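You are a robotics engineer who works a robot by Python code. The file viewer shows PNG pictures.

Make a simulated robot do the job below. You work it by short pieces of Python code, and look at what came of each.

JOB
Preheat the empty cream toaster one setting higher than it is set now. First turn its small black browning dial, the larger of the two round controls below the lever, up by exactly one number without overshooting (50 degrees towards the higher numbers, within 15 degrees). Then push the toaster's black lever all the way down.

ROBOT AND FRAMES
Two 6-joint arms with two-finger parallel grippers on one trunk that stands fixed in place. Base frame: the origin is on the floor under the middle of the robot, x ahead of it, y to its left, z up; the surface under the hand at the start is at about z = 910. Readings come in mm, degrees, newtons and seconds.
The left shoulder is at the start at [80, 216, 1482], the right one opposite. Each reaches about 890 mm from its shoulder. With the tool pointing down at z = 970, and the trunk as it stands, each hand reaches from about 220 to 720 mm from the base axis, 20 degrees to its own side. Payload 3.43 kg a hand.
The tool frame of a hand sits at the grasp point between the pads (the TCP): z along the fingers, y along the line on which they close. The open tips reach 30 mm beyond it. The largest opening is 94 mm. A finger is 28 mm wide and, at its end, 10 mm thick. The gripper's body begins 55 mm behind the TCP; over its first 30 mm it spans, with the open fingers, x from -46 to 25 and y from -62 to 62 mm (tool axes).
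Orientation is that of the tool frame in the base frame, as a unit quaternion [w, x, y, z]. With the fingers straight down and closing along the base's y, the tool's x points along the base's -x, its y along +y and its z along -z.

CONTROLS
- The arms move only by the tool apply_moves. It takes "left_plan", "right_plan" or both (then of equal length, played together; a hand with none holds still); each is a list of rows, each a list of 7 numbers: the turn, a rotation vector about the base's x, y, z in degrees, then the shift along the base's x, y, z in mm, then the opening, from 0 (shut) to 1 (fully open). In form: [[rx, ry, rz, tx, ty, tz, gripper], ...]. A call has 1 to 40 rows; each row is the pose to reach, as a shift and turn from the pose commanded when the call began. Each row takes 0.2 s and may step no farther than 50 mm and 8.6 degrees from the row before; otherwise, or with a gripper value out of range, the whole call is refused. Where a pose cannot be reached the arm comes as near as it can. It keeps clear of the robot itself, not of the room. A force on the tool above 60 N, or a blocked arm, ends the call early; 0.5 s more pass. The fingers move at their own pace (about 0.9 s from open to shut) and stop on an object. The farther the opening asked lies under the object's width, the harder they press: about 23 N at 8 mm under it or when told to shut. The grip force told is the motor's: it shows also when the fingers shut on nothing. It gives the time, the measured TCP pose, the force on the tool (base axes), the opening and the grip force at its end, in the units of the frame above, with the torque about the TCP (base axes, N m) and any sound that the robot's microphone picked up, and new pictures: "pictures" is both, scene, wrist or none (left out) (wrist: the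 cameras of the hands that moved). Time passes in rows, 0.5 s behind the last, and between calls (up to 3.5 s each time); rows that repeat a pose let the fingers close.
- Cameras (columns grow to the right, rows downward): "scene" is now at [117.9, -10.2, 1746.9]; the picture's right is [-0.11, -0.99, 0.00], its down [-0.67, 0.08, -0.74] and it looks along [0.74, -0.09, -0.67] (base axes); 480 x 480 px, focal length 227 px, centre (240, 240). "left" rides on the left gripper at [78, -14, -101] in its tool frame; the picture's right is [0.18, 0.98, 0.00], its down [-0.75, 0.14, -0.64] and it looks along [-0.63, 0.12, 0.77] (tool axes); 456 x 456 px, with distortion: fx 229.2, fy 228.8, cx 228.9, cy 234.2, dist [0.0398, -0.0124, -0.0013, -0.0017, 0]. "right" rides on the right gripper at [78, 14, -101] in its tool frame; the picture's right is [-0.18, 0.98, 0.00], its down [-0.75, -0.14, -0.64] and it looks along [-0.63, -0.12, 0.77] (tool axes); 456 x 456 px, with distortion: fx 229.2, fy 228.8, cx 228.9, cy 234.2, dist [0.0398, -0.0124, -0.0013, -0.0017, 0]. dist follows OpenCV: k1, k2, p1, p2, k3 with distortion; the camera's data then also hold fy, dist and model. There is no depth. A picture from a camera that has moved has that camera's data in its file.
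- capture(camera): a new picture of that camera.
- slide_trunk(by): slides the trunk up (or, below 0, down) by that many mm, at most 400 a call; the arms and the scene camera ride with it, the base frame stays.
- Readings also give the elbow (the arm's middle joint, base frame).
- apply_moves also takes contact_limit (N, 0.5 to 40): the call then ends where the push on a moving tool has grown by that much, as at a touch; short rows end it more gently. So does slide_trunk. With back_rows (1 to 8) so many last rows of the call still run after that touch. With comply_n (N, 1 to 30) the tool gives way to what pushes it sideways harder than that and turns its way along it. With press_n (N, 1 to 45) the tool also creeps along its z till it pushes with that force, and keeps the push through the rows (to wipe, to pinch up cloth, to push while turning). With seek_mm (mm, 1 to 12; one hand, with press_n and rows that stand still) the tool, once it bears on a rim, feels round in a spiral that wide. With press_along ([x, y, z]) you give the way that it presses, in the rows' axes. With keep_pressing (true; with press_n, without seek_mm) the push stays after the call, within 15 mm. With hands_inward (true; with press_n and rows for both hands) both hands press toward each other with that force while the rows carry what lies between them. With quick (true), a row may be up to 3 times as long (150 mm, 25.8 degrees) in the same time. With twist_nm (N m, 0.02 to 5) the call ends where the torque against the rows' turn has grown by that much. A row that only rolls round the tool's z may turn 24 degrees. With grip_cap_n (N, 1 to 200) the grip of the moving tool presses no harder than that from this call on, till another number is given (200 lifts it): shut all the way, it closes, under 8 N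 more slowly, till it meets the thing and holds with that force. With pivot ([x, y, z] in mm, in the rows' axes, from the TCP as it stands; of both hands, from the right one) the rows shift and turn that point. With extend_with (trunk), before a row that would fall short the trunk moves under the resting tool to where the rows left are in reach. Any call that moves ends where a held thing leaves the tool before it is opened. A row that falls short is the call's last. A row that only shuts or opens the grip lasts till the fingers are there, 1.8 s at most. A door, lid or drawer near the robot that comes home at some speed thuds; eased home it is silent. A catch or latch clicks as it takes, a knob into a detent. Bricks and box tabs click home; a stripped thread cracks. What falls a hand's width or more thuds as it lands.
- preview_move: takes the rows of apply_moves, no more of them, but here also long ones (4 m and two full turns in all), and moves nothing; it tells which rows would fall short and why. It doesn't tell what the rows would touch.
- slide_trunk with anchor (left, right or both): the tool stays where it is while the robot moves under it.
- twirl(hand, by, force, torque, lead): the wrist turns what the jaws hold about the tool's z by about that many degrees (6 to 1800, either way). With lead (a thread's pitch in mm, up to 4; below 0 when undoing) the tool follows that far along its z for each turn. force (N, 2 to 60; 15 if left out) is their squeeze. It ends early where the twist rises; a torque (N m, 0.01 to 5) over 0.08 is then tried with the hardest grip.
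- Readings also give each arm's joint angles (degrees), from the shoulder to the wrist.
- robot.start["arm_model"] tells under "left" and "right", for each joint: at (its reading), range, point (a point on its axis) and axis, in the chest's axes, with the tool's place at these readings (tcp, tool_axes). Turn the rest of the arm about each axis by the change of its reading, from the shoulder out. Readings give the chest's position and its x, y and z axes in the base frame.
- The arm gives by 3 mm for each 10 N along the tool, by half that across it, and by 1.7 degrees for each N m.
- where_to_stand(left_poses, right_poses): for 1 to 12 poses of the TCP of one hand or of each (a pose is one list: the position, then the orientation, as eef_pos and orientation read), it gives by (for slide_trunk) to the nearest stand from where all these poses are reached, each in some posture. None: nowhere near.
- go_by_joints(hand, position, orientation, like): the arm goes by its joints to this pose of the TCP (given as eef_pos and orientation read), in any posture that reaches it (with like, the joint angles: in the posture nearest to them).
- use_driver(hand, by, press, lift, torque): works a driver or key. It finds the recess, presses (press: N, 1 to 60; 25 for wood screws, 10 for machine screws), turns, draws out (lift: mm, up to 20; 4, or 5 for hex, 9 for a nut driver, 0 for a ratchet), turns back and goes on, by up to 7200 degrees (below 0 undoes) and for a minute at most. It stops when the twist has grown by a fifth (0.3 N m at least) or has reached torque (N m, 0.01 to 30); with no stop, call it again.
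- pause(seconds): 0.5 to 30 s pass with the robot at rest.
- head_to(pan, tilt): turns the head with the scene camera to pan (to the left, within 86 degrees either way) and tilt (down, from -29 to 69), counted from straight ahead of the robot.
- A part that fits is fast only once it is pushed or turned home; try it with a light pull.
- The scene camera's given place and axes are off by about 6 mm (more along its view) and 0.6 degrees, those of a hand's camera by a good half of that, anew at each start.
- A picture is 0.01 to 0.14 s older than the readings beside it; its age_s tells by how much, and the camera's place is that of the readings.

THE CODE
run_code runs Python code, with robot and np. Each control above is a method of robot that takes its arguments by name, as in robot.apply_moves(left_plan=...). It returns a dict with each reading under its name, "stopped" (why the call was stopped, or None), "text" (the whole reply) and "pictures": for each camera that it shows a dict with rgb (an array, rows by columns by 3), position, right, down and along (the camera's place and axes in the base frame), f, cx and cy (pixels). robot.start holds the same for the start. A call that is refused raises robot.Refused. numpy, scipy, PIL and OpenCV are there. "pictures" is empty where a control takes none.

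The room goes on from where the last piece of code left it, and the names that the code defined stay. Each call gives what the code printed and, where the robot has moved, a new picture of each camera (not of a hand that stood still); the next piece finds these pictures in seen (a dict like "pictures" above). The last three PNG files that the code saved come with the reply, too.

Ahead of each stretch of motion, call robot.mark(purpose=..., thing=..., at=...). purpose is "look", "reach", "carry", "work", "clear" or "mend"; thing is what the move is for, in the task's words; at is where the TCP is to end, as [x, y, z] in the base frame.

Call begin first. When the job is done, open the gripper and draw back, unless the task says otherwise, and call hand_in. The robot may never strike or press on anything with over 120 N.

Request:
begin()

```text
The code runs in /workdir/runs/start0.
time_s: 0.0
left_eef_pos: [664.1, 66.2, 1170.5]
left_orientation: [0.0, 0.0, 1.0, 0.0]
left_wrist_force: [0.3, 0.4, 0.3]
left_ft_torque: [-0.02, 0.02, 0.0]
left_gripper_width: 94.1
left_finger_force: 0.1
left_joint angles: [-14.3, 49.4, 0.0, 65.7, 0.0, -115.2, 14.3]
left_elbow: [369.1, 144.1, 1272.9]
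right_eef_pos: [683.2, -214.9, 1162.8]
right_orientation: [0.0, 0.0, 1.0, 0.001]
right_wrist_force: [0.2, 0.3, -0.3]
right_ft_torque: [0.01, 0.04, 0.01]
right_gripper_width: 94.1
right_finger_force: 0.1
right_joint angles: [0.0, 48.9, 0.0, 65.4, 0.0, -114.2, 0.0]
right_elbow: [375.6, -214.4, 1269.7]
trunk travel left (down, up): [-813.0, 27.0]
chest position: [-0.4, -0.3, 1482.1]
chest axes: [[1.0, 0.0, -0.0003], [0.0, 1.0, 0.0], [0.0003, 0.0, 1.0]]
head pan, tilt: [-6.6, 42.0]
at 0 s; pictures: scene, right, left
```

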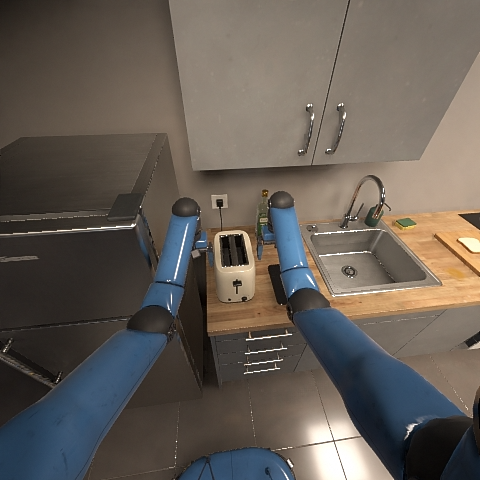

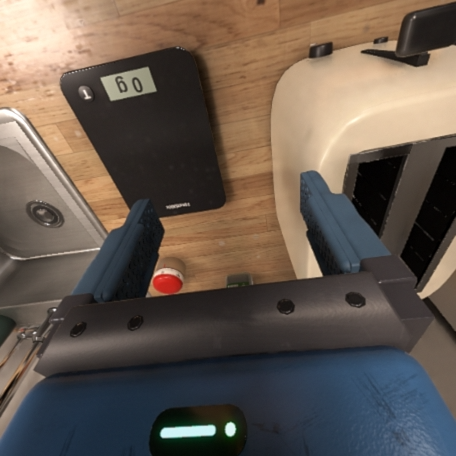

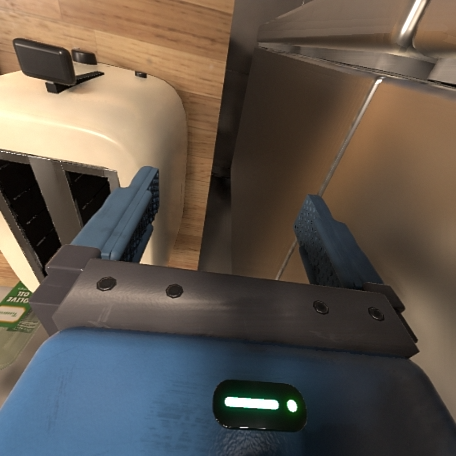

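```python
from PIL import Image
import cv2, json
s=robot.start
print(s.keys())
for k,p in s['pictures'].items():
    print(k,{a:b for a,b in p.items() if a!='rgb'})
print(s['arm_model'])
def crop(p,box,scale,name):
    im=Image.fromarray(np.asarray(p['rgb']).astype(np.uint8)).crop(box)
    im=im.resize((im.width*scale,im.height*scale),Image.BICUBIC); im.save(name)
P0=s['pictures']
crop(P0['scene'],(190,210,290,330),8,'a.png')
crop(P0['right'],(256,0,456,200),4,'b.png')
crop(P0['left'],(0,0,200,200),4,'c.png')
```

```text
dict_keys(['stopped', 'text', 'time_s', 'left_eef_pos', 'left_orientation', 'left_wrist_force', 'left_ft_torque', 'left_gripper_width', 'left_finger_force', 'left_joint angles', 'left_elbow', 'right_eef_pos', 'right_orientation', 'right_wrist_force', 'right_ft_torque', 'right_gripper_width', 'right_finger_force', 'right_joint angles', 'right_elbow', 'trunk travel left (down, up)', 'chest position', 'chest axes', 'head pan, tilt', 'pictures', 'arm_model'])
scene {'position': array([ 117.9,  -10.2, 1746.9]), 'right': array([-0.1148, -0.9934,  0.    ]), 'down': array([-0.6653,  0.0769, -0.7426]), 'along': array([ 0.7377, -0.0853, -0.6697]), 'f': 226.9, 'cx': 240.0, 'cy': 240.0, 'age_s': 0.114}
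right {'position': array([ 604.6, -201.1, 1263.8]), 'right': array([1.852e-01, 9.827e-01, 5.000e-04]), 'down': array([ 0.7531, -0.1422,  0.6423]), 'along': array([ 0.6312, -0.1185, -0.7665]), 'f': 229.2, 'cx': 228.9, 'cy': 234.2, 'fy': 228.8, 'dist': array([ 0.0398, -0.0124, -0.0013, -0.0017,  0.    ]), 'model': 'radial', 'age_s': 0.125}
left {'position': array([ 585.7,   51.8, 1271.3]), 'right': array([-1.831e-01,  9.831e-01, -5.000e-04]), 'down': array([0.7537, 0.1407, 0.6419]), 'along': array([ 0.6311,  0.1171, -0.7667]), 'f': 229.2, 'cx': 228.9, 'cy': 234.2, 'fy': 228.8, 'dist': array([ 0.0398, -0.0124, -0.0013, -0.0017,  0.    ]), 'model': 'radial', 'age_s': 0.111}
{'left': {'at': [-14.32, 49.44, 0.0, 65.74, 0.0, -115.17, 14.33], 'range': [[-107.0, 107.0], [-66.0, 124.0], [0.0, 0.0], [2.0, 147.0], [-164.0, 164.0], [-115.0, 115.0], [-172.0, 172.0]], 'point': [[79.5, 215.7, 102.1], [79.5, 215.7, 0.2], [159.6, 195.2, -70.4], [369.7, 141.6, -207.2], [474.0, 114.9, -197.4], [663.3, 66.6, -105.5], [663.4, 66.6, -175.5]], 'axis': [[-0.0003, 0.0, 1.0], [-0.2474, -0.9689, 0.0], [0.0, 0.0, 0.0], [-0.2474, -0.9689, 0.0], [-0.8766, 0.2239, -0.4259], [-0.2474, -0.9689, -0.0001], [-0.0007, 0.0001, 1.0]], 'slides': [False, False, False, False, False, False, False], 'tcp': [663.5, 66.6, -310.5], 'tool_axes': [[-1.0, -0.0001, -0.0007], [-0.0001, 1.0, -0.0001], [0.0007, -0.0001, -1.0]]}, 'right': {'at': [0.0, 48.86, 0.0, 65.39, -0.01, -114.25, -0.02], 'range': [[-107.0, 107.0], [-66.0, 124.0], [0.0, 0.0], [2.0, 147.0], [-164.0, 164.0], [-115.0, 115.0], [-172.0, 172.0]], 'point': [[79.5, -215.6, 102.1], [79.5, -215.6, 0.2], [161.4, -215.6, -71.3], [376.9, -215.6, -210.2], [484.7, -215.6, -202.2], [681.6, -215.6, -113.4], [681.6, -215.6, -183.4]], 'axis': [[0.0003, 0.0, -1.0], [0.0, -1.0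, 0.0], [0.0, 0.0, 0.0], [0.0, -1.0, 0.0], [0.9116, 0.0001, 0.411], [0.0, -1.0, 0.0002], [0.0004, -0.0002, -1.0]], 'slides': [False, False, False, False, False, False, False], 'tcp': [681.7, -215.6, -318.4], 'tool_axes': [[-1.0, -0.0003, -0.0004], [-0.0003, 1.0, -0.0002], [0.0004, -0.0002, -1.0]]}}
at 0 s; pictures: a.png, b.png, c.png
```

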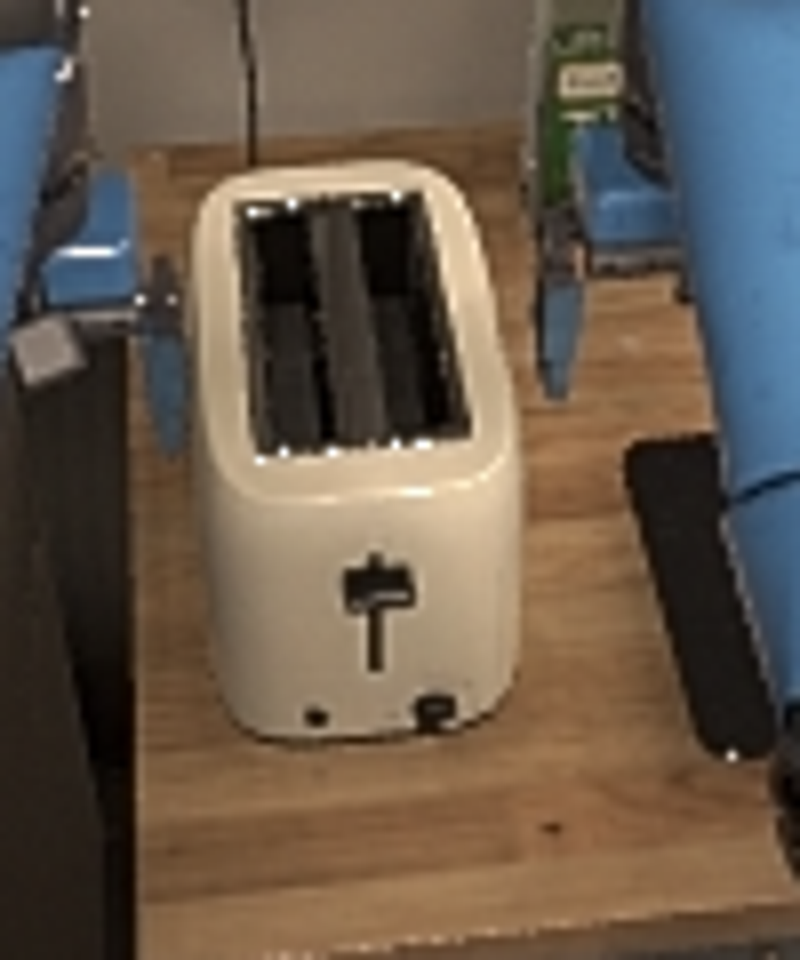

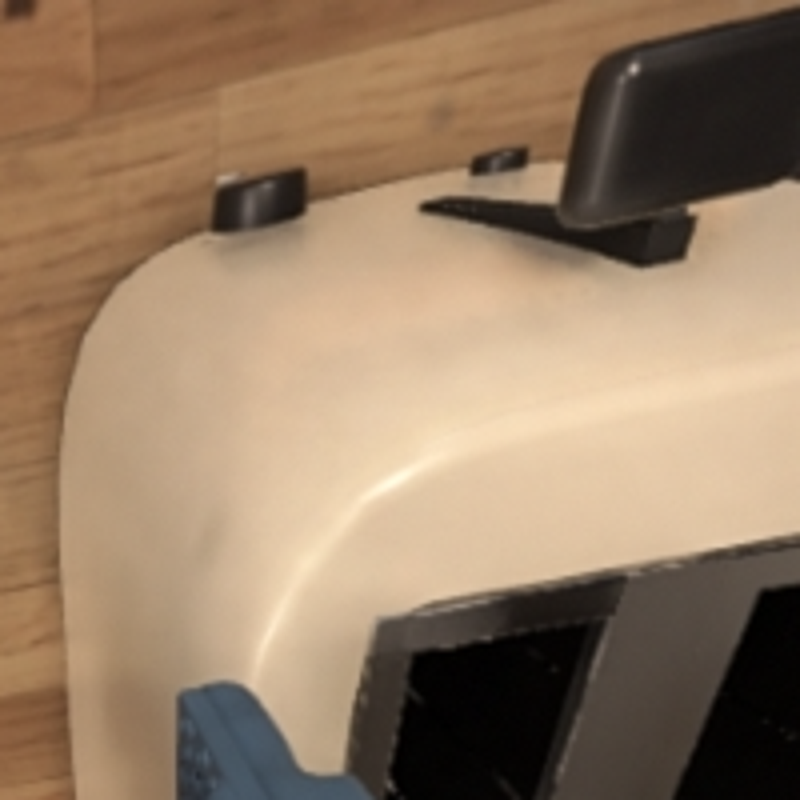

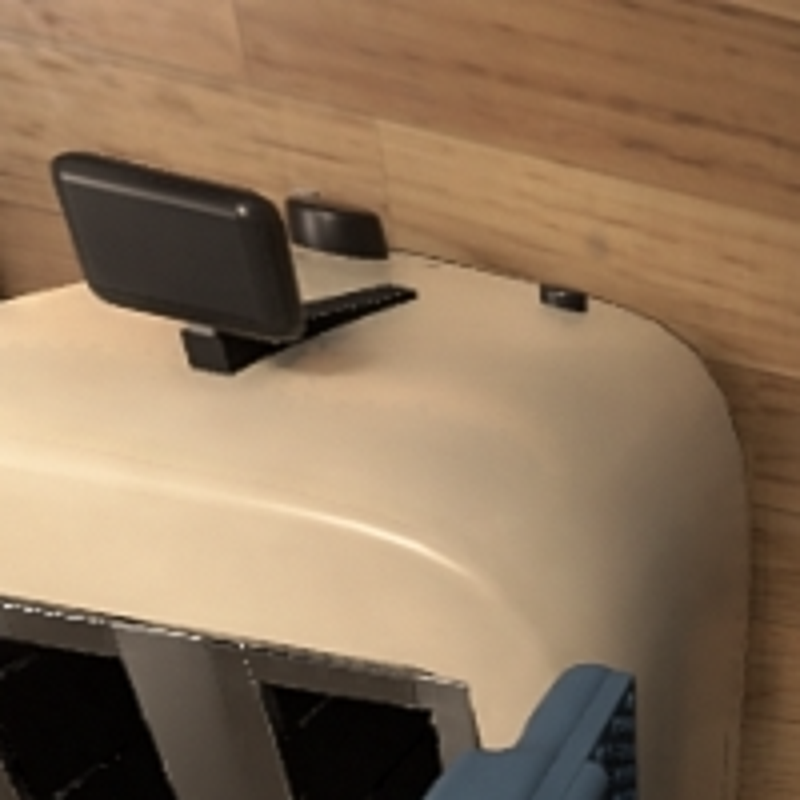

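```python
from scipy.spatial.transform import Rotation as R, Slerp
np.set_printoptions(precision=2,suppress=True)
def ray(p,u,v):
    if 'dist' in p:
        K=np.array([[p['f'],0,p['cx']],[0,p['fy'],p['cy']],[0,0,1]])
        x,y=cv2.undistortPoints(np.array([[[u,v]]],float),K,np.array(p['dist']))[0,0]
    else: x,y=(u-p['cx'])/p['f'],(v-p['cy'])/p['f']
    d=x*np.array(p['right'])+y*np.array(p['down'])+np.array(p['along'])
    return np.array(p['position']),d/np.linalg.norm(d)
def proj(p,X):
    X=np.atleast_2d(X)-p['position']
    C=np.stack([X@p['right'],X@p['down'],X@p['along']],1)
    K=np.array([[p['f'],0,p['cx']],[0,p.get('fy',p['f']),p['cy']],[0,0,1]])
    return cv2.projectPoints(C,np.zeros(3),np.zeros(3),K,np.array(p.get('dist',np.zeros(5))))[0][:,0]
def tri(*rs):
    A=np.zeros((3,3));b=np.zeros(3)
    for o,d in rs:
        M=np.eye(3)-np.outer(d,d);A+=M;b+=M@o
    X=np.linalg.solve(A,b)
    return X,[round(float(np.linalg.norm(np.cross(X-o,d))),1) for o,d in rs]
def onz(r,z):
    o,d=r; return o+d*(z-o[2])/d[2]
S=lambda u,v: ray(P0['scene'],190+u/8,210+v/8)
Rr=lambda u,v: ray(P0['right'],256+u/4,v/4)
L=lambda u,v: ray(P0['left'],u/4,v/4)
print('dial',tri(Rr(260,195),L(336,225)),tri(Rr(260,195),L(336,225),S(435,712)))
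print('button',tri(Rr(500,160),L(563,297)),tri(Rr(500,160),L(563,297),S(316,716)))
print('pointer',tri(Rr(228,179),L(311,195)))
print('slot top R',tri(Rr(641,267),L(190,367)))
print('slot top L',tri(Rr(686,261),L(234,374)))
print('slot bottom',tri(Rr(420,209),L(400,298)),tri(Rr(440,207),L(415,299)))
print('lever R front',tri(Rr(605,52),L(55,155)))
print('lever R back',tri(Rr(562,222),L(95,295)))
print('knot',tri(Rr(441,114),L(597,245)))
print('plank',tri(Rr(219,89),L(380,120)))
print('plate corners',tri(Rr(379,620),S(473,437)),tri(L(470,684),S(252,462)))
for uv in [(140,958),(800,905),(260,740),(480,730),(550,828)]: print(uv,onz(S(*uv),910))
for uv in [(208,335),(300,325),(400,313),(470,304)]: print(uv,onz(ray(P0['scene'],*uv),910))
for uv in [(379,620),(800,535)]: print(onz(Rr(*uv),1100))
for uv in [(0,600),(470,684)]: print(onz(L(*uv),1100))
crop(P0['scene'],(0,100,480,480),2,'a.png')
```

```text
dial (array([ 632.15, -104.48,  940.45]), [0.1, 0.1]) (array([633.43, -98.26, 948.05]), [8.3, 3.5, 11.0])
button (array([636.73, -43.34, 941.59]), [0.4, 0.4]) (array([638.31, -37.93, 946.66]), [7.2, 4.8, 11.2])
pointer (array([ 627.31, -111.91,  935.92]), [0.2, 0.2])
slot top R (array([ 643.26,  -77.02, 1065.37]), [0.9, 0.9])
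slot top L (array([ 643.45,  -69.59, 1064.98]), [1.4, 1.4])
slot bottom (array([639.87, -75.89, 973.63]), [0.2, 0.2]) (array([639.73, -71.7 , 974.58]), [0.4, 0.4])
lever R front (array([ 614.22,  -90.24, 1063.89]), [0.2, 0.2])
lever R back (array([ 634.63,  -91.1 , 1063.84]), [0.6, 0.6])
knot (array([626.81, -43.19, 902.33]), [0.3, 0.3])
plank (array([ 609.37, -105.57,  899.49]), [0.0, 0.0])
plate corners (array([ 696.03, -115.59, 1083.42]), [5.3, 5.3]) (array([ 662.69,   -6.98, 1126.94]), [1.9, 1.9])
(140, 958) [544.4   65.73 910.  ]
(800, 905) [ 534.39 -255.5   910.  ]
(260, 740) [657.13   1.77 910.  ]
(480, 730) [ 649.81 -114.38  910.  ]
(550, 828) [ 589.29 -141.2   910.  ]
(208, 335) [523.57  64.05 910.  ]
(300, 325) [ 522.37 -292.01  910.  ]
(400, 313) [ 525.66 -711.19  910.  ]
(470, 304) [  530.73 -1029.32   910.  ]
[ 682.98 -126.88 1100.  ]
[ 681.69  -60.54 1100.  ]
[ 678.79 -100.19 1100.  ]
[ 679.19  -19.59 1100.  ]
at 0 s; pictures: a.png
```

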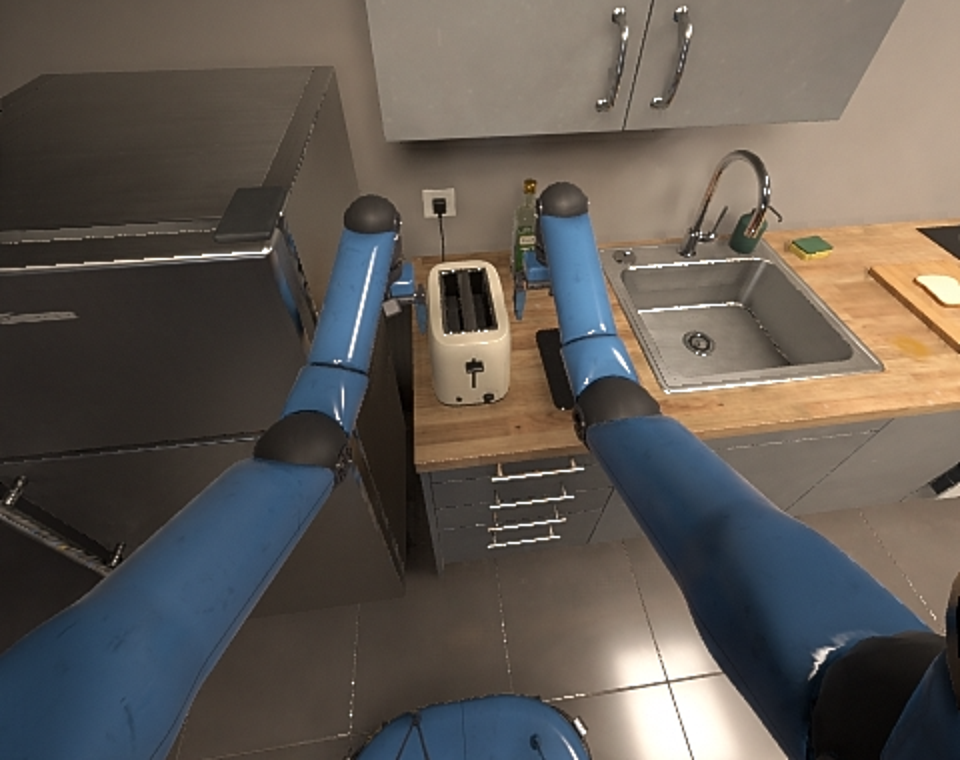

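```python
def quat2R(q): return R.from_quat([q[1],q[2],q[3],q[0]])
Rdown=quat2R([0,0,1,0])
def tool(tilt,roll=0,yaw=0):
    return R.from_euler('z',yaw,degrees=True)*R.from_euler('x',roll,degrees=True)*R.from_euler('y',-(90-tilt),degrees=True)*Rdown
def bez(pts,t):
    pts=[np.array(p,float) for p in pts]
    while len(pts)>1: pts=[a*(1-t)+b*t for a,b in zip(pts[:-1],pts[1:])]
    return pts[0]
def path(p0,R0,g0,ctrl,R1,g1,n):
    rv=(R1*R0.inv()).as_rotvec(degrees=True); rows=[]
    for i in range(1,n+1):
        t=i/n; t=0.5-0.5*np.cos(np.pi*t)
        rows.append([*map(float,rv*t),*map(float,bez([p0,*ctrl],t)-p0),float(g0+(g1-g0)*t)])
    return rows
p0=np.array(s['right_eef_pos']);R0=quat2R(s['right_orientation'])
pre=np.array([562,-103,978.])
rows=path(p0,R0,1,[[570,-215,1150],[540,-120,1050],pre],tool(30),0.55,14)
print(np.array(rows))
print(robot.preview_move(right_plan=rows)['text'])
def row(p0,R0,p,Rt,g): return [*map(float,(Rt*R0.inv()).as_rotvec(degrees=True)),*map(float,np.array(p)-p0),g]
ext=[row(p0,R0,[606,-103,955],tool(30,r),0.5) for r in (-25,0,25)]+[row(p0,R0,[560,-90,1020],tool(30),0),row(p0,R0,[600,-73,1110],tool(30),0),row(p0,R0,[600,-73,1000],tool(30),0)]
print(robot.preview_move(right_plan=rows+ext))
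```

```text
[[  -0.     -0.75   -0.     -4.22    0.04   -0.52    0.99]
 [  -0.01   -2.97   -0.    -16.21    0.66   -2.53    0.98]
 [  -0.01   -6.55   -0.01  -34.12    3.14   -7.15    0.95]
 [  -0.02  -11.3    -0.01  -55.29    8.9   -15.73    0.92]
 [  -0.03  -16.98   -0.02  -76.84   18.85  -29.22    0.87]
 [  -0.04  -23.32   -0.02  -96.13   32.83  -47.69    0.83]
 [  -0.05  -30.     -0.03 -111.3    49.54  -70.2     0.78]
 [  -0.06  -36.68   -0.04 -121.45   66.88  -94.91    0.72]
 [  -0.07  -43.02   -0.04 -126.68   82.64 -119.54    0.68]
 [  -0.08  -48.7    -0.05 -127.89   95.16 -141.93    0.63]
 [  -0.09  -53.45   -0.05 -126.5   103.78 -160.39    0.6 ]
 [  -0.1   -57.03   -0.06 -124.08  108.82 -173.91    0.57]
 [  -0.1   -59.25   -0.06 -122.    111.22 -182.08    0.56]
 [  -0.1   -60.     -0.06 -121.2   111.9  -184.8     0.55]]
every row is in reach
{'stopped': None, 'text': 'every row is in reach', 'every row is in reach': '', 'pictures': {}}
at 0 s; pictures: scene
```

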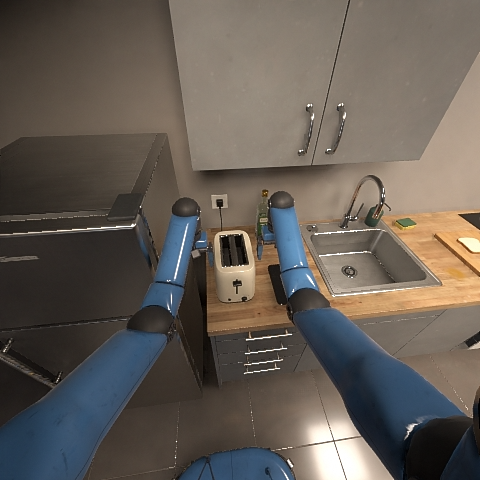

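```python
robot.mark(purpose="reach",thing="toaster's browning dial",at=pre.tolist())
r=robot.apply_moves(right_plan=rows,pictures='both')
print(r['text'])
P1=r['pictures']
print({a:b for a,b in P1['right'].items() if a!='rgb'})
uv=proj(P1['right'],[632,-104,945])[0];print(uv)
u,v=map(int,uv)
crop(P1['right'],(u-50,v-50,u+50,v+50),8,'a.png')
```

```text
time_s: 3.3
left_eef_pos: [663.7, 66.3, 1170.4]
left_orientation: [0.0, 0.0, 1.0, 0.0]
left_wrist_force: [0.2, -0.8, -0.1]
left_ft_torque: [0.04, 0.02, 0.01]
left_gripper_width: 94.1
left_finger_force: 0.1
left_joint angles: [-14.3, 49.4, 0.0, 65.8, 0.0, -115.2, 14.3]
left_elbow: [369.1, 144.1, 1272.9]
right_eef_pos: [560.8, -103.8, 977.5]
right_orientation: [0.5, 0.0, 0.866, -0.002]
right_wrist_force: [-0.3, -0.5, 0.6]
right_ft_torque: [-0.05, -0.04, 0.01]
right_gripper_width: 52.4
right_finger_force: 0.2
right_joint angles: [-20.5, -5.1, 0.0, 95.0, -31.5, -35.8, 36.9]
right_elbow: [84.2, -212.4, 1116.3]
right joints allow a turn about the tool's z of: [130.0, -210.0]
trunk travel left (down, up): [-813.0, 27.0]
chest position: [-0.7, -0.3, 1482.1]
chest axes: [[1.0, 0.0, -0.0002], [0.0, 1.0, 0.0], [0.0002, 0.0, 1.0]]
head pan, tilt: [-6.6, 42.0]
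{'position': array([434.8, -89.2, 960.4]), 'right': array([0.09, 0.98, 0.16]), 'down': array([-0.18, -0.14,  0.97]), 'along': array([ 0.98, -0.12,  0.16]), 'f': 229.2, 'cx': 228.9, 'cy': 234.2, 'fy': 228.8, 'dist': array([ 0.04, -0.01, -0.  , -0.  ,  0.  ]), 'model': 'radial', 'age_s': 0.095}
[230.49 176.4 ]
at 3 s; pictures: scene, right, a.png
```

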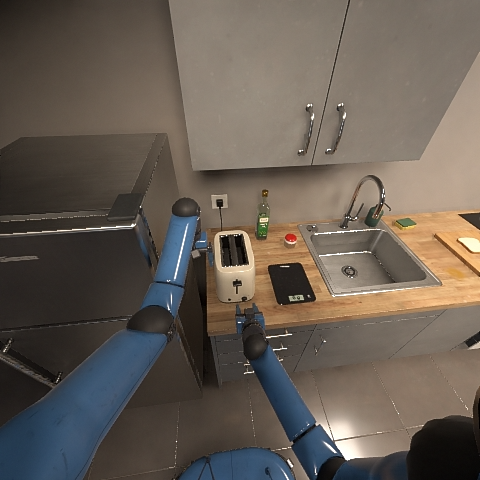

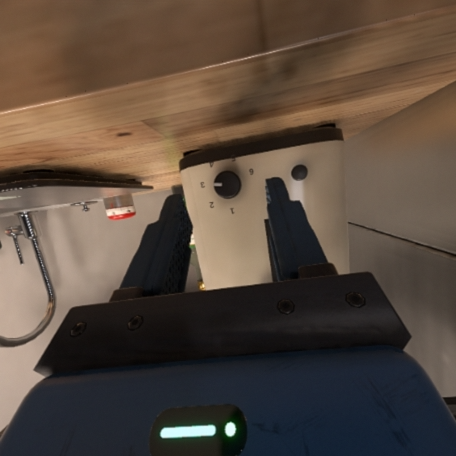

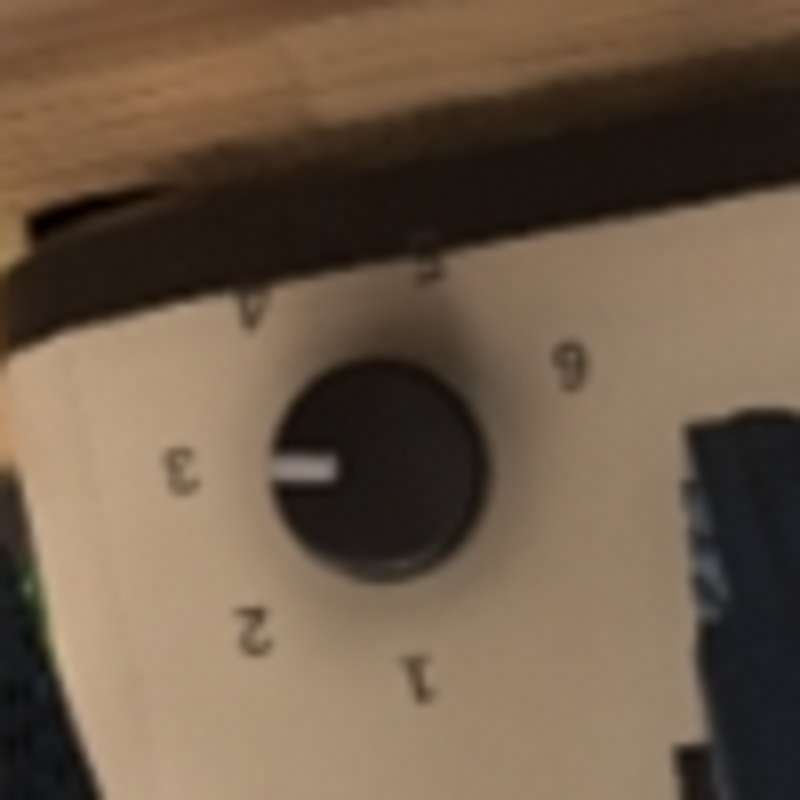

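```python
def avgcap(cam,n=6):
    ps=[robot.capture(camera=cam)['pictures'][cam] for i in range(n)]
    p=dict(ps[-1]);p['rgb']=np.mean([q['rgb'] for q in ps],0);return p
A=avgcap('right',4)
print(A['position'])
def C(p,box,sc): return lambda a,b: ray(p,box[0]+a/sc-0.5,box[1]+b/sc-0.5)
A1=C(P1['right'],(u-50,v-50),8)
Rr=C(P0['right'],(256,0),4);L=C(P0['left'],(0,0),4)
print('dial front',tri(A1(380,469),Rr(260,177),L(333,203)),tri(A1(380,469),Rr(260,177)),tri(A1(380,469),L(333,203)))
print('pointer',tri(A1(303,467),Rr(228,179),L(311,195)),tri(A1(303,467),Rr(228,179)),tri(A1(303,467),L(311,195)))
print('button',tri(ray(P1['right'],299,172),Rr(500,152),L(563,289)),tri(ray(P1['right'],299,172),Rr(500,152)))
def onx(r,x):
    o,d=r; return o+d*(x-o[0])/d[0]
for nm,uv_ in dict(n1=(420,680),n2=(253,630),n3=(182,471),n4=(252,305),n5=(428,258),n6=(571,366),b0=(200,295),b1=(800,182)).items(): print(nm,onx(A1(*uv_),639))
for uv_ in [(270,469),(492,469),(380,357),(380,582)]: print(onx(A1(*uv_),628))
print('knot',tri(ray(P1['right'],124,134),S(550,828)))
crop(P0['right'],(296,25,396,75),10,'b.png')
crop(P0['left'],(60,35,160,85),10,'c.png')
B=dict(A);B['rgb']=np.clip(255*(A['rgb']/255)**0.7,0,255)
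crop(B,(160,100,360,300),5,'a.png')
```

```text
[434.8 -89.2 960.4]
dial front (array([ 626.68, -105.55,  948.57]), [3.1, 2.2, 4.3]) (array([ 627.22, -107.9 ,  950.84]), [0.5, 0.5]) (array([ 625.65, -104.14,  949.61]), [3.5, 3.5])
pointer (array([ 625.94, -112.84,  946.68]), [3.7, 2.5, 5.2]) (array([ 626.14, -115.62,  949.43]), [0.5, 0.5]) (array([ 625.11, -111.18,  947.85]), [4.2, 4.2])
button (array([634.01, -45.8 , 948.75]), [3.0, 1.8, 4.1]) (array([634.01, -48.36, 950.62]), [0.3, 0.3])
n1 [ 639.   -107.81  973.75]
n2 [ 639.   -125.44  965.44]
n3 [ 639.   -130.24  947.13]
n4 [ 639.   -119.5   931.18]
n5 [639.   -99.99 929.63]
n6 [639.   -86.58 943.11]
b0 [ 639.   -124.92  929.23]
b1 [639.   -60.73 928.91]
[ 628.   -118.85  949.11]
[628.   -96.11 952.79]
[ 628.   -105.74  939.95]
[ 628.   -109.36  962.31]
knot (array([ 579.68, -149.1 ,  916.85]), [10.5, 10.5])
at 3 s; pictures: b.png, c.png, a.png
```

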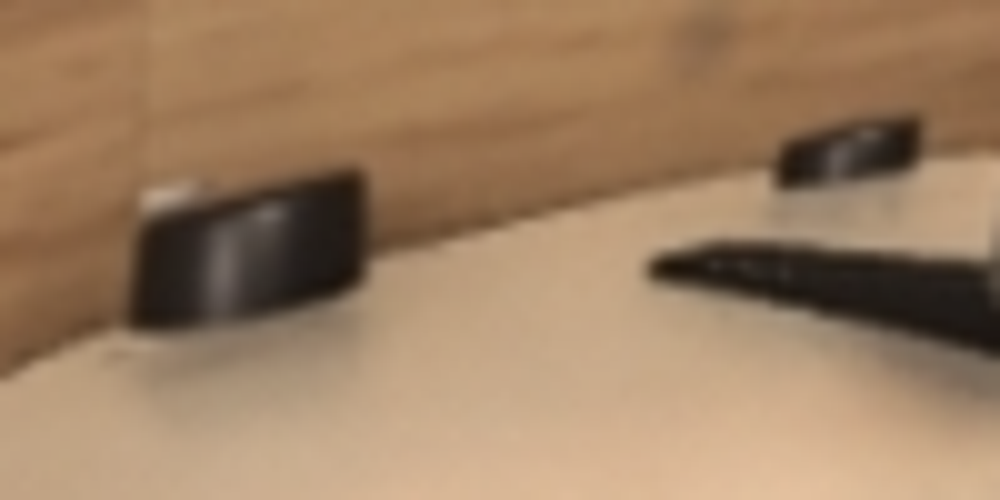

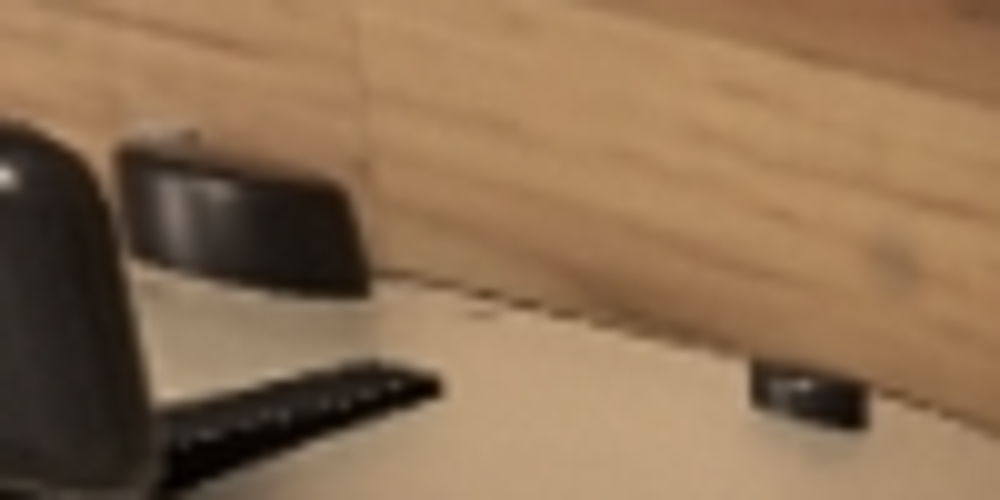

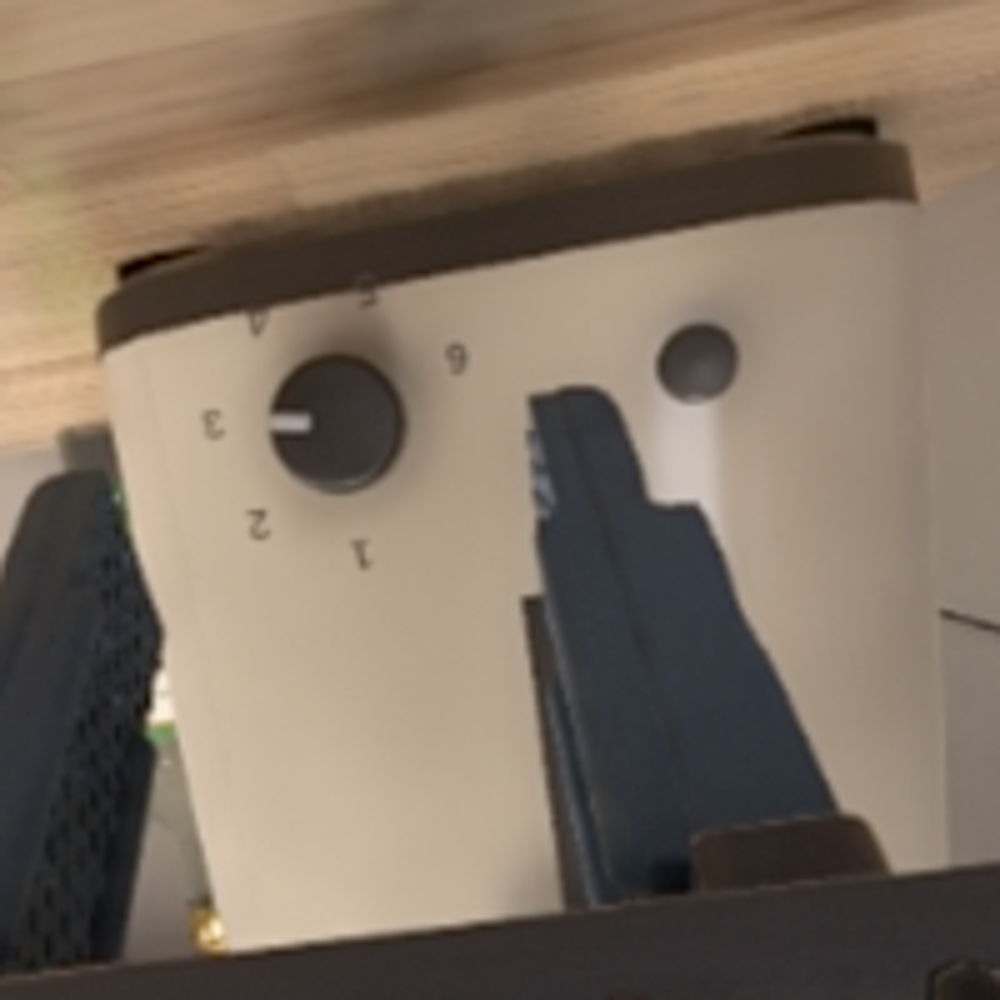

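```python
from PIL import ImageDraw
def toolcam(p,pos,q):
    Rt=quat2R(q);t=dict(p)
    t['position']=Rt.inv().apply(p['position']-np.array(pos))
    for k in ('right','down','along'): t[k]=Rt.inv().apply(p[k])
    return t
T0=toolcam(P0['right'],s['right_eef_pos'],s['right_orientation'])
T1=toolcam(A,r['right_eef_pos'],r['right_orientation'])
print(T0['position'],T1['position'])
def overlay(p,box,sc,lines,name,gam=0.6):
    im=Image.fromarray(np.clip(255*(np.asarray(p['rgb'],float)/255)**gam,0,255).astype(np.uint8)).crop(box)
    im=im.resize((im.width*sc,im.height*sc),Image.BICUBIC);d=ImageDraw.Draw(im)
    for l in lines:
        q=(proj(p,np.array(l,float))+0.5-np.array(box[:2]))*sc
        d.line([tuple(x) for x in q],fill=(255,0,0),width=1)
    im.save(name)
def fing(w): return [[[14,sg*w/2,-20],[14,sg*w/2,30],[-14,sg*w/2,30],[-14,sg*w/2,-20]] for sg in (1,-1)]+[[[14,sg*w/2,30],[14,sg*(w/2+10),30]] for sg in (1,-1)]
overlay(T0,(90,150,370,310),5,fing(94.1),'a.png')
overlay(T1,(130,160,330,300),7,fing(52.4),'b.png',0.5)
print(robot.pause.__doc__)
```

```text
[  78.6    14.   -100.97] [  77.78   14.41 -100.62]
None
at 3 s; pictures: a.png, b.png
```

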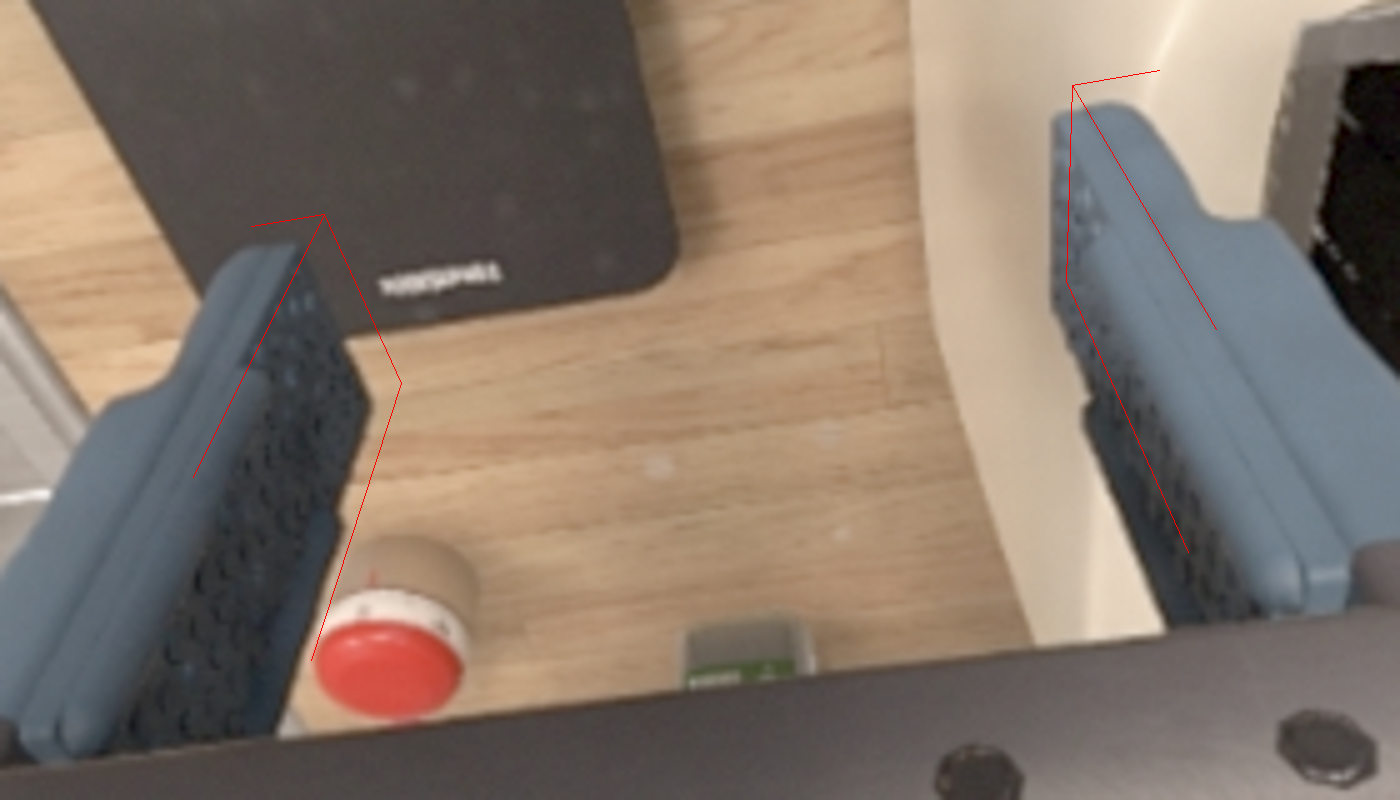

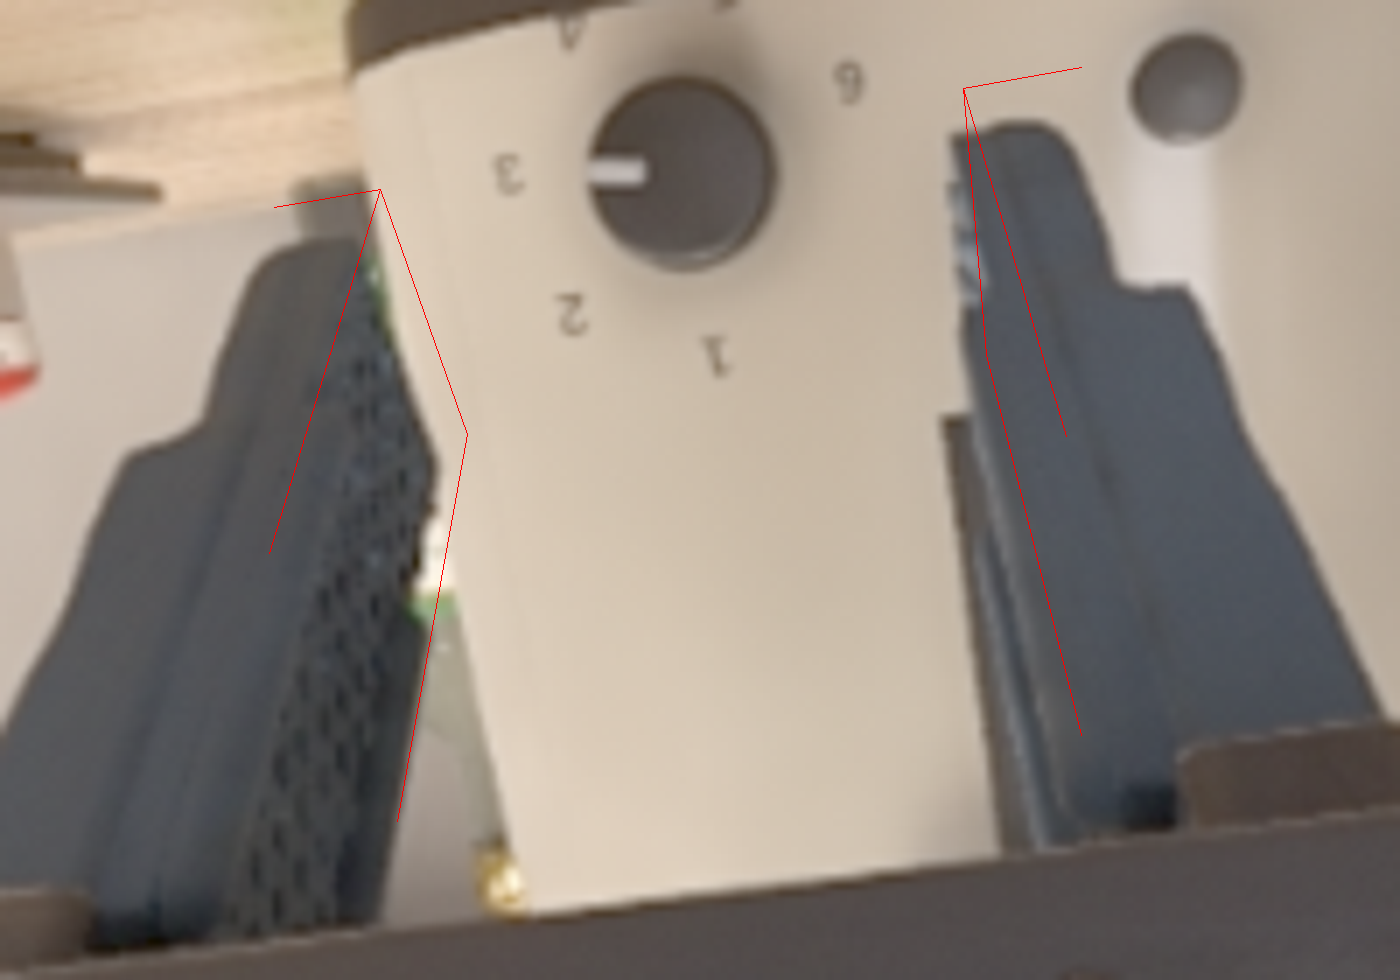

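```python
from scipy.optimize import least_squares
def corr(p,e):
    M=np.array([p['right'],p['down'],p['along']]).T
    M2=M@R.from_rotvec(e[3:6],degrees=True).as_matrix()
    q=dict(p);q['position']=p['position']+M@e[:3];q['right'],q['down'],q['along']=M2.T;return q
fo=[(T0,94.1,1,-1,90+298/5,150+243/5),(T0,94.1,-1,-1,90+371/5,150+402/5),(T0,94.1,1,1,90+1053/5,150+117/5),(T0,94.1,-1,1,90+1052/5,150+298/5),
    (T1,52.4,1,-1,130+355/7,160+236/7),(T1,52.4,-1,-1,130+438/7,160+462/7),(T1,52.4,1,1,130+948/7,160+133/7)]
def fres(e):
    o=[]
    for T,w,sx,sy,a,b in fo: o+=list((proj(corr(T,e),[sx*e[6],sy*w/2,30])[0]-[a-.5,b-.5])/0.8)
    return np.r_[o,e[:3]/2.5,e[3:6]/0.35,(e[6]-13)/2]
E=least_squares(fres,np.r_[np.zeros(6),13]).x;print(E)
A1=C(corr(P1['right'],E),(u-50,v-50),8);Rb=C(corr(P0['right'],E),(296,25),10)
D,err=tri(A1(380,469),Rb(250,192));print(D,err)
print([onz(Rb(*q),D[2]) for q in [(138,220),(363,168),(128,328),(366,280)]])
axis=np.array([0,D[1],D[2]])
def gp(x,roll): return axis+[x,0,0]+R.from_euler('x',roll,degrees=True).apply([0,0,8.5])
cp,cR=pre.copy(),tool(30)
tgt=gp(586,-25);print(tgt)
assert abs(D[1]+105.3)<2 and abs(D[2]-948.3)<2.5 and D[0]>621
rows=path(cp,cR,0.55,[tgt],tool(30,-25),0.42,6)
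robot.mark(purpose="reach",thing="toaster's browning dial",at=tgt.tolist())
r2=robot.apply_moves(right_plan=rows,pictures='both');cp,cR=tgt,tool(30,-25)
def show(r): print('\n'.join(l for l in r['text'].split('\n') if not l.startswith(('left','chest a','head','trunk'))),'\nstopped:',r['stopped'])
show(r2)
P2=r2['pictures']
overlay(corr(P2['right'],E),(160,140,290,270),7,[[D+[0,11.5*np.cos(t),11.5*np.sin(t)] for t in np.linspace(0,6.284,40)]],'a.png',0.7)
```

```text
[ 1.8  -2.98  2.49  0.17  0.28  0.04 12.95]
[ 625.85 -104.67  948.4 ] [0.6, 0.6]
[array([ 625.84, -116.51,  948.4 ]), array([626.08, -94.02, 948.4 ]), array([ 634.58, -117.15,  948.4 ]), array([635.34, -92.74, 948.4 ])]
[ 586.   -101.07  956.1 ]
time_s: 4.8
right_eef_pos: [584.5, -101.4, 955.0]
right_orientation: [0.489, -0.108, 0.845, -0.187]
right_wrist_force: [0.0, -0.1, 0.1]
right_ft_torque: [-0.01, -0.01, 0.02]
right_gripper_width: 40.2
right_finger_force: 0.2
right_joint angles: [-25.9, 2.2, 0.0, 81.3, -56.7, -42.7, 40.4]
right_elbow: [125.6, -192.8, 1122.2]
right joints allow a turn about the tool's z of: [130.0, -210.0]
chest position: [-0.3, -0.1, 1482.1] 
stopped: None
at 5 s; pictures: scene, right, a.png
```

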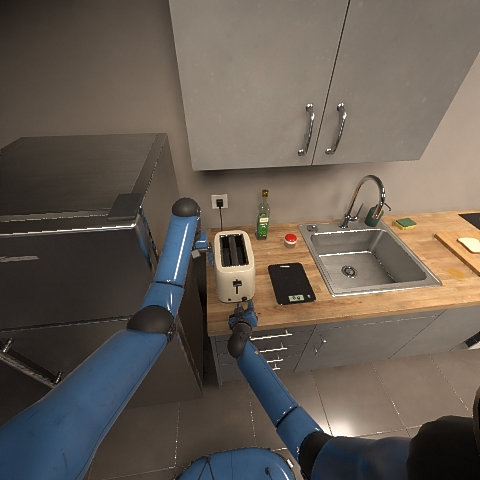

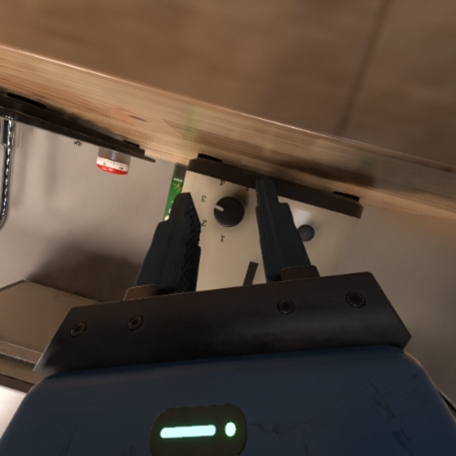

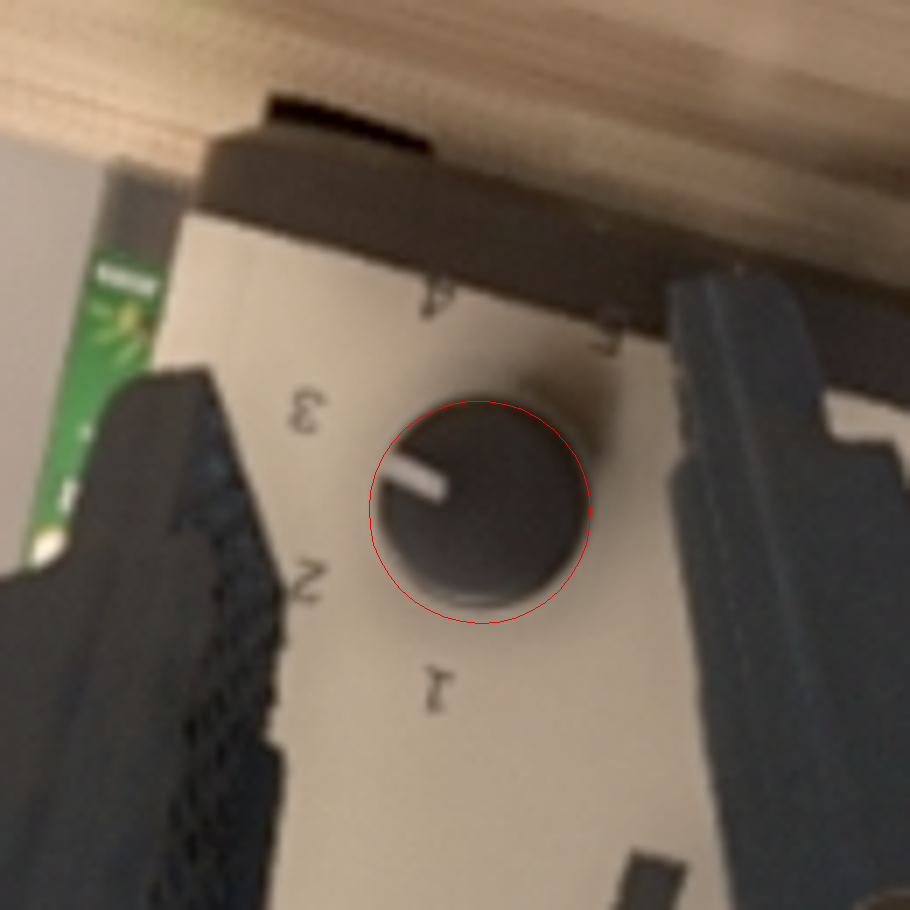

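```python
A2=avgcap('right',4)
px=lambda box,sc,a,b:(box[0]+a/sc-.5,box[1]+b/sc-.5)
c1=lambda a,b:(A,px((160,100),5,a,b)); c1b=lambda a,b:(P1['right'],px((u-50,v-50),8,a,b)); c2=lambda a,b:(P2['right'],px((160,140),7,a,b)); c0=lambda a,b:(P0['right'],px((296,25),10,a,b))
obs={'dial':[c0(250,192),c1b(380,469),c2(482,503)],'ptr':[c0(172,192),c1b(303,467),c2(416,477)],
 'n1':[c1b(420,680),c2(438,689)],'n2':[c1b(253,630),c2(306,580)],'n3':[c1b(182,471),c2(308,410),c0(115,357)],
 'btn':[c0(848,128),c1(698,362),(P2['right'],(306,233))],'slot':[c1(521,597),c2(634,849),c0(648,263)]}
names=list(obs)
X0=np.array([tri(*[ray(corr(p,E),*q) for p,q in obs[n]])[0] for n in names])
def res(x):
    e=x[:7];X=x[7:].reshape(-1,3);o=list(fres(e))
    for n,Xi in zip(names,X):
        for p,q in obs[n]: o+=list((proj(corr(p,e),Xi)[0]-q)/0.6)
    return o
sol=least_squares(res,np.r_[E,X0.ravel()]);print(sol.x[:7],sol.cost)
sd=np.sqrt(np.diag(np.linalg.inv(sol.jac.T@sol.jac)))[7:].reshape(-1,3)
for n,Xi,d in zip(names,sol.x[7:].reshape(-1,3),sd): print(n,Xi,d)
print(A2['position'],P2['right']['position'])
```

```text
[ 2.89 -1.61  3.01  0.73 -0.14 -0.27 12.87] 76.87161929664506
dial [ 624.43 -105.07  947.43] [1.   0.35 0.38]
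ptr [ 623.02 -112.37  946.42] [0.99 0.35 0.38]
n1 [ 639.83 -105.02  970.28] [4.46 0.53 0.77]
n2 [ 637.56 -122.32  962.14] [4.5  0.84 0.63]
n3 [ 633.43 -124.64  944.37] [0.99 0.37 0.41]
btn [630.59 -46.82 947.1 ] [1.12 0.46 0.41]
slot [634.48 -78.95 980.48] [0.92 0.4  0.52]
[457.4 -95.  933.4] [457.4 -95.  933.4]
at 5 s; pictures: none, as the robot has not moved
```

```python
robot.mark(purpose="reach",thing="toaster's browning dial",at=[601,-101.4,955])
rows=[[0,0,0,d,0,0,g] for d,g in zip([3,7.5,11.5,14,15.2,16,16.6],[.41,.39,.37,.35,.35,.35,.35])]
r3=robot.apply_moves(right_plan=rows,contact_limit=2.5,pictures='wrist');show(r3)
P3=r3['pictures']
overlay(P3['right'],(160,140,290,270),7,[],'a.png',0.7)
```

```text
time_s: 6.5
right_eef_pos: [603.3, -102.1, 956.1]
right_orientation: [0.488, -0.108, 0.846, -0.187]
right_wrist_force: [-0.6, -0.3, 0.6]
right_ft_torque: [-0.01, 0.0, 0.0]
right_gripper_width: 33.1
right_finger_force: 0.0
right_joint angles: [-24.5, 4.9, 0.0, 78.2, -56.4, -41.4, 40.0]
right_elbow: [139.1, -189.8, 1125.1]
right joints allow a turn about the tool's z of: [130.0, -210.0]
chest position: [-0.4, -0.3, 1482.1] 
stopped: None
at 6 s; pictures: scene, right, a.png
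```

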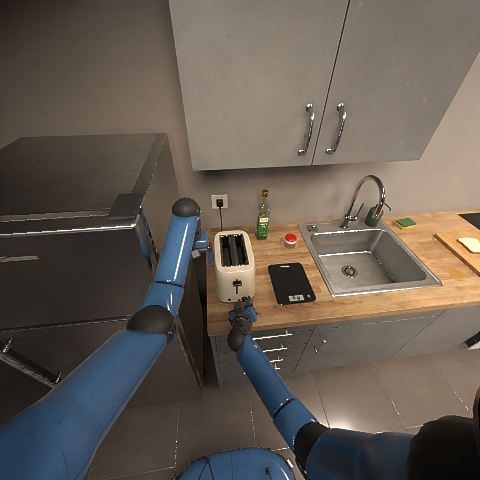

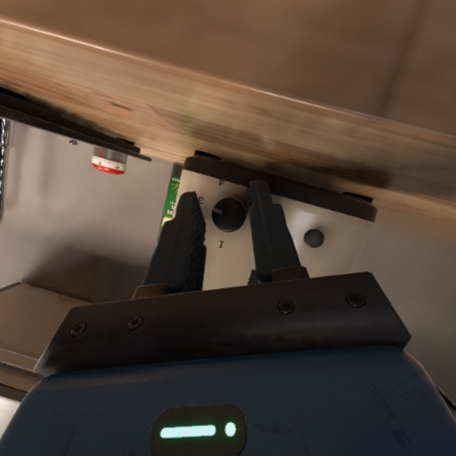

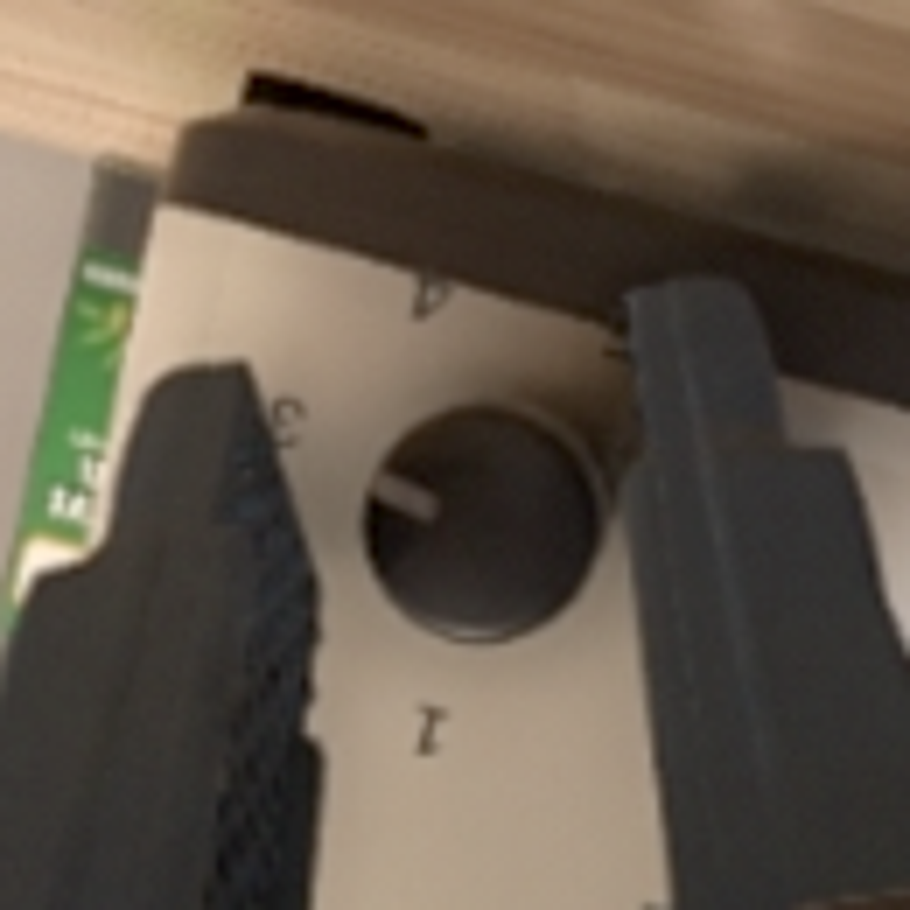

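```python
E2=sol.x[:7]
for e in (E,E2): print(onx(ray(corr(P3['right'],e),*px((160,140),7,482,522)),626))
cp=cp+[16.6,0,0]
robot.mark(purpose="reach",thing="toaster's browning dial",at=(cp+[0,1.2,-0.6]).tolist())
r4=robot.apply_moves(right_plan=[[0,0,0,0,1.2,-0.6,0.3],[0,0,0,0,1.2,-0.6,0]],grip_cap_n=18,pictures='wrist');show(r4)
cp=cp+[0,1.2,-0.6]
P4=r4['pictures']
overlay(P4['right'],(160,140,290,270),7,[],'a.png',0.6)
```

```text
[ 626.   -104.64  947.79]
[ 626.   -104.72  947.79]
time_s: 7.5
right_eef_pos: [604.4, -101.7, 954.4]
right_orientation: [0.488, -0.108, 0.846, -0.187]
right_wrist_force: [1.8, -1.7, 0.3]
right_ft_torque: [-0.02, 0.0, 0.07]
right_gripper_width: 23.3
right_finger_force: 17.6
right_joint angles: [-24.5, 5.0, 0.0, 77.9, -56.6, -41.4, 40.2]
right_elbow: [142.8, -188.8, 1124.2]
right joints allow a turn about the tool's z of: [130.0, -210.0]
chest position: [-0.5, -0.3, 1482.2] 
stopped: None
at 8 s; pictures: scene, right, a.png
```

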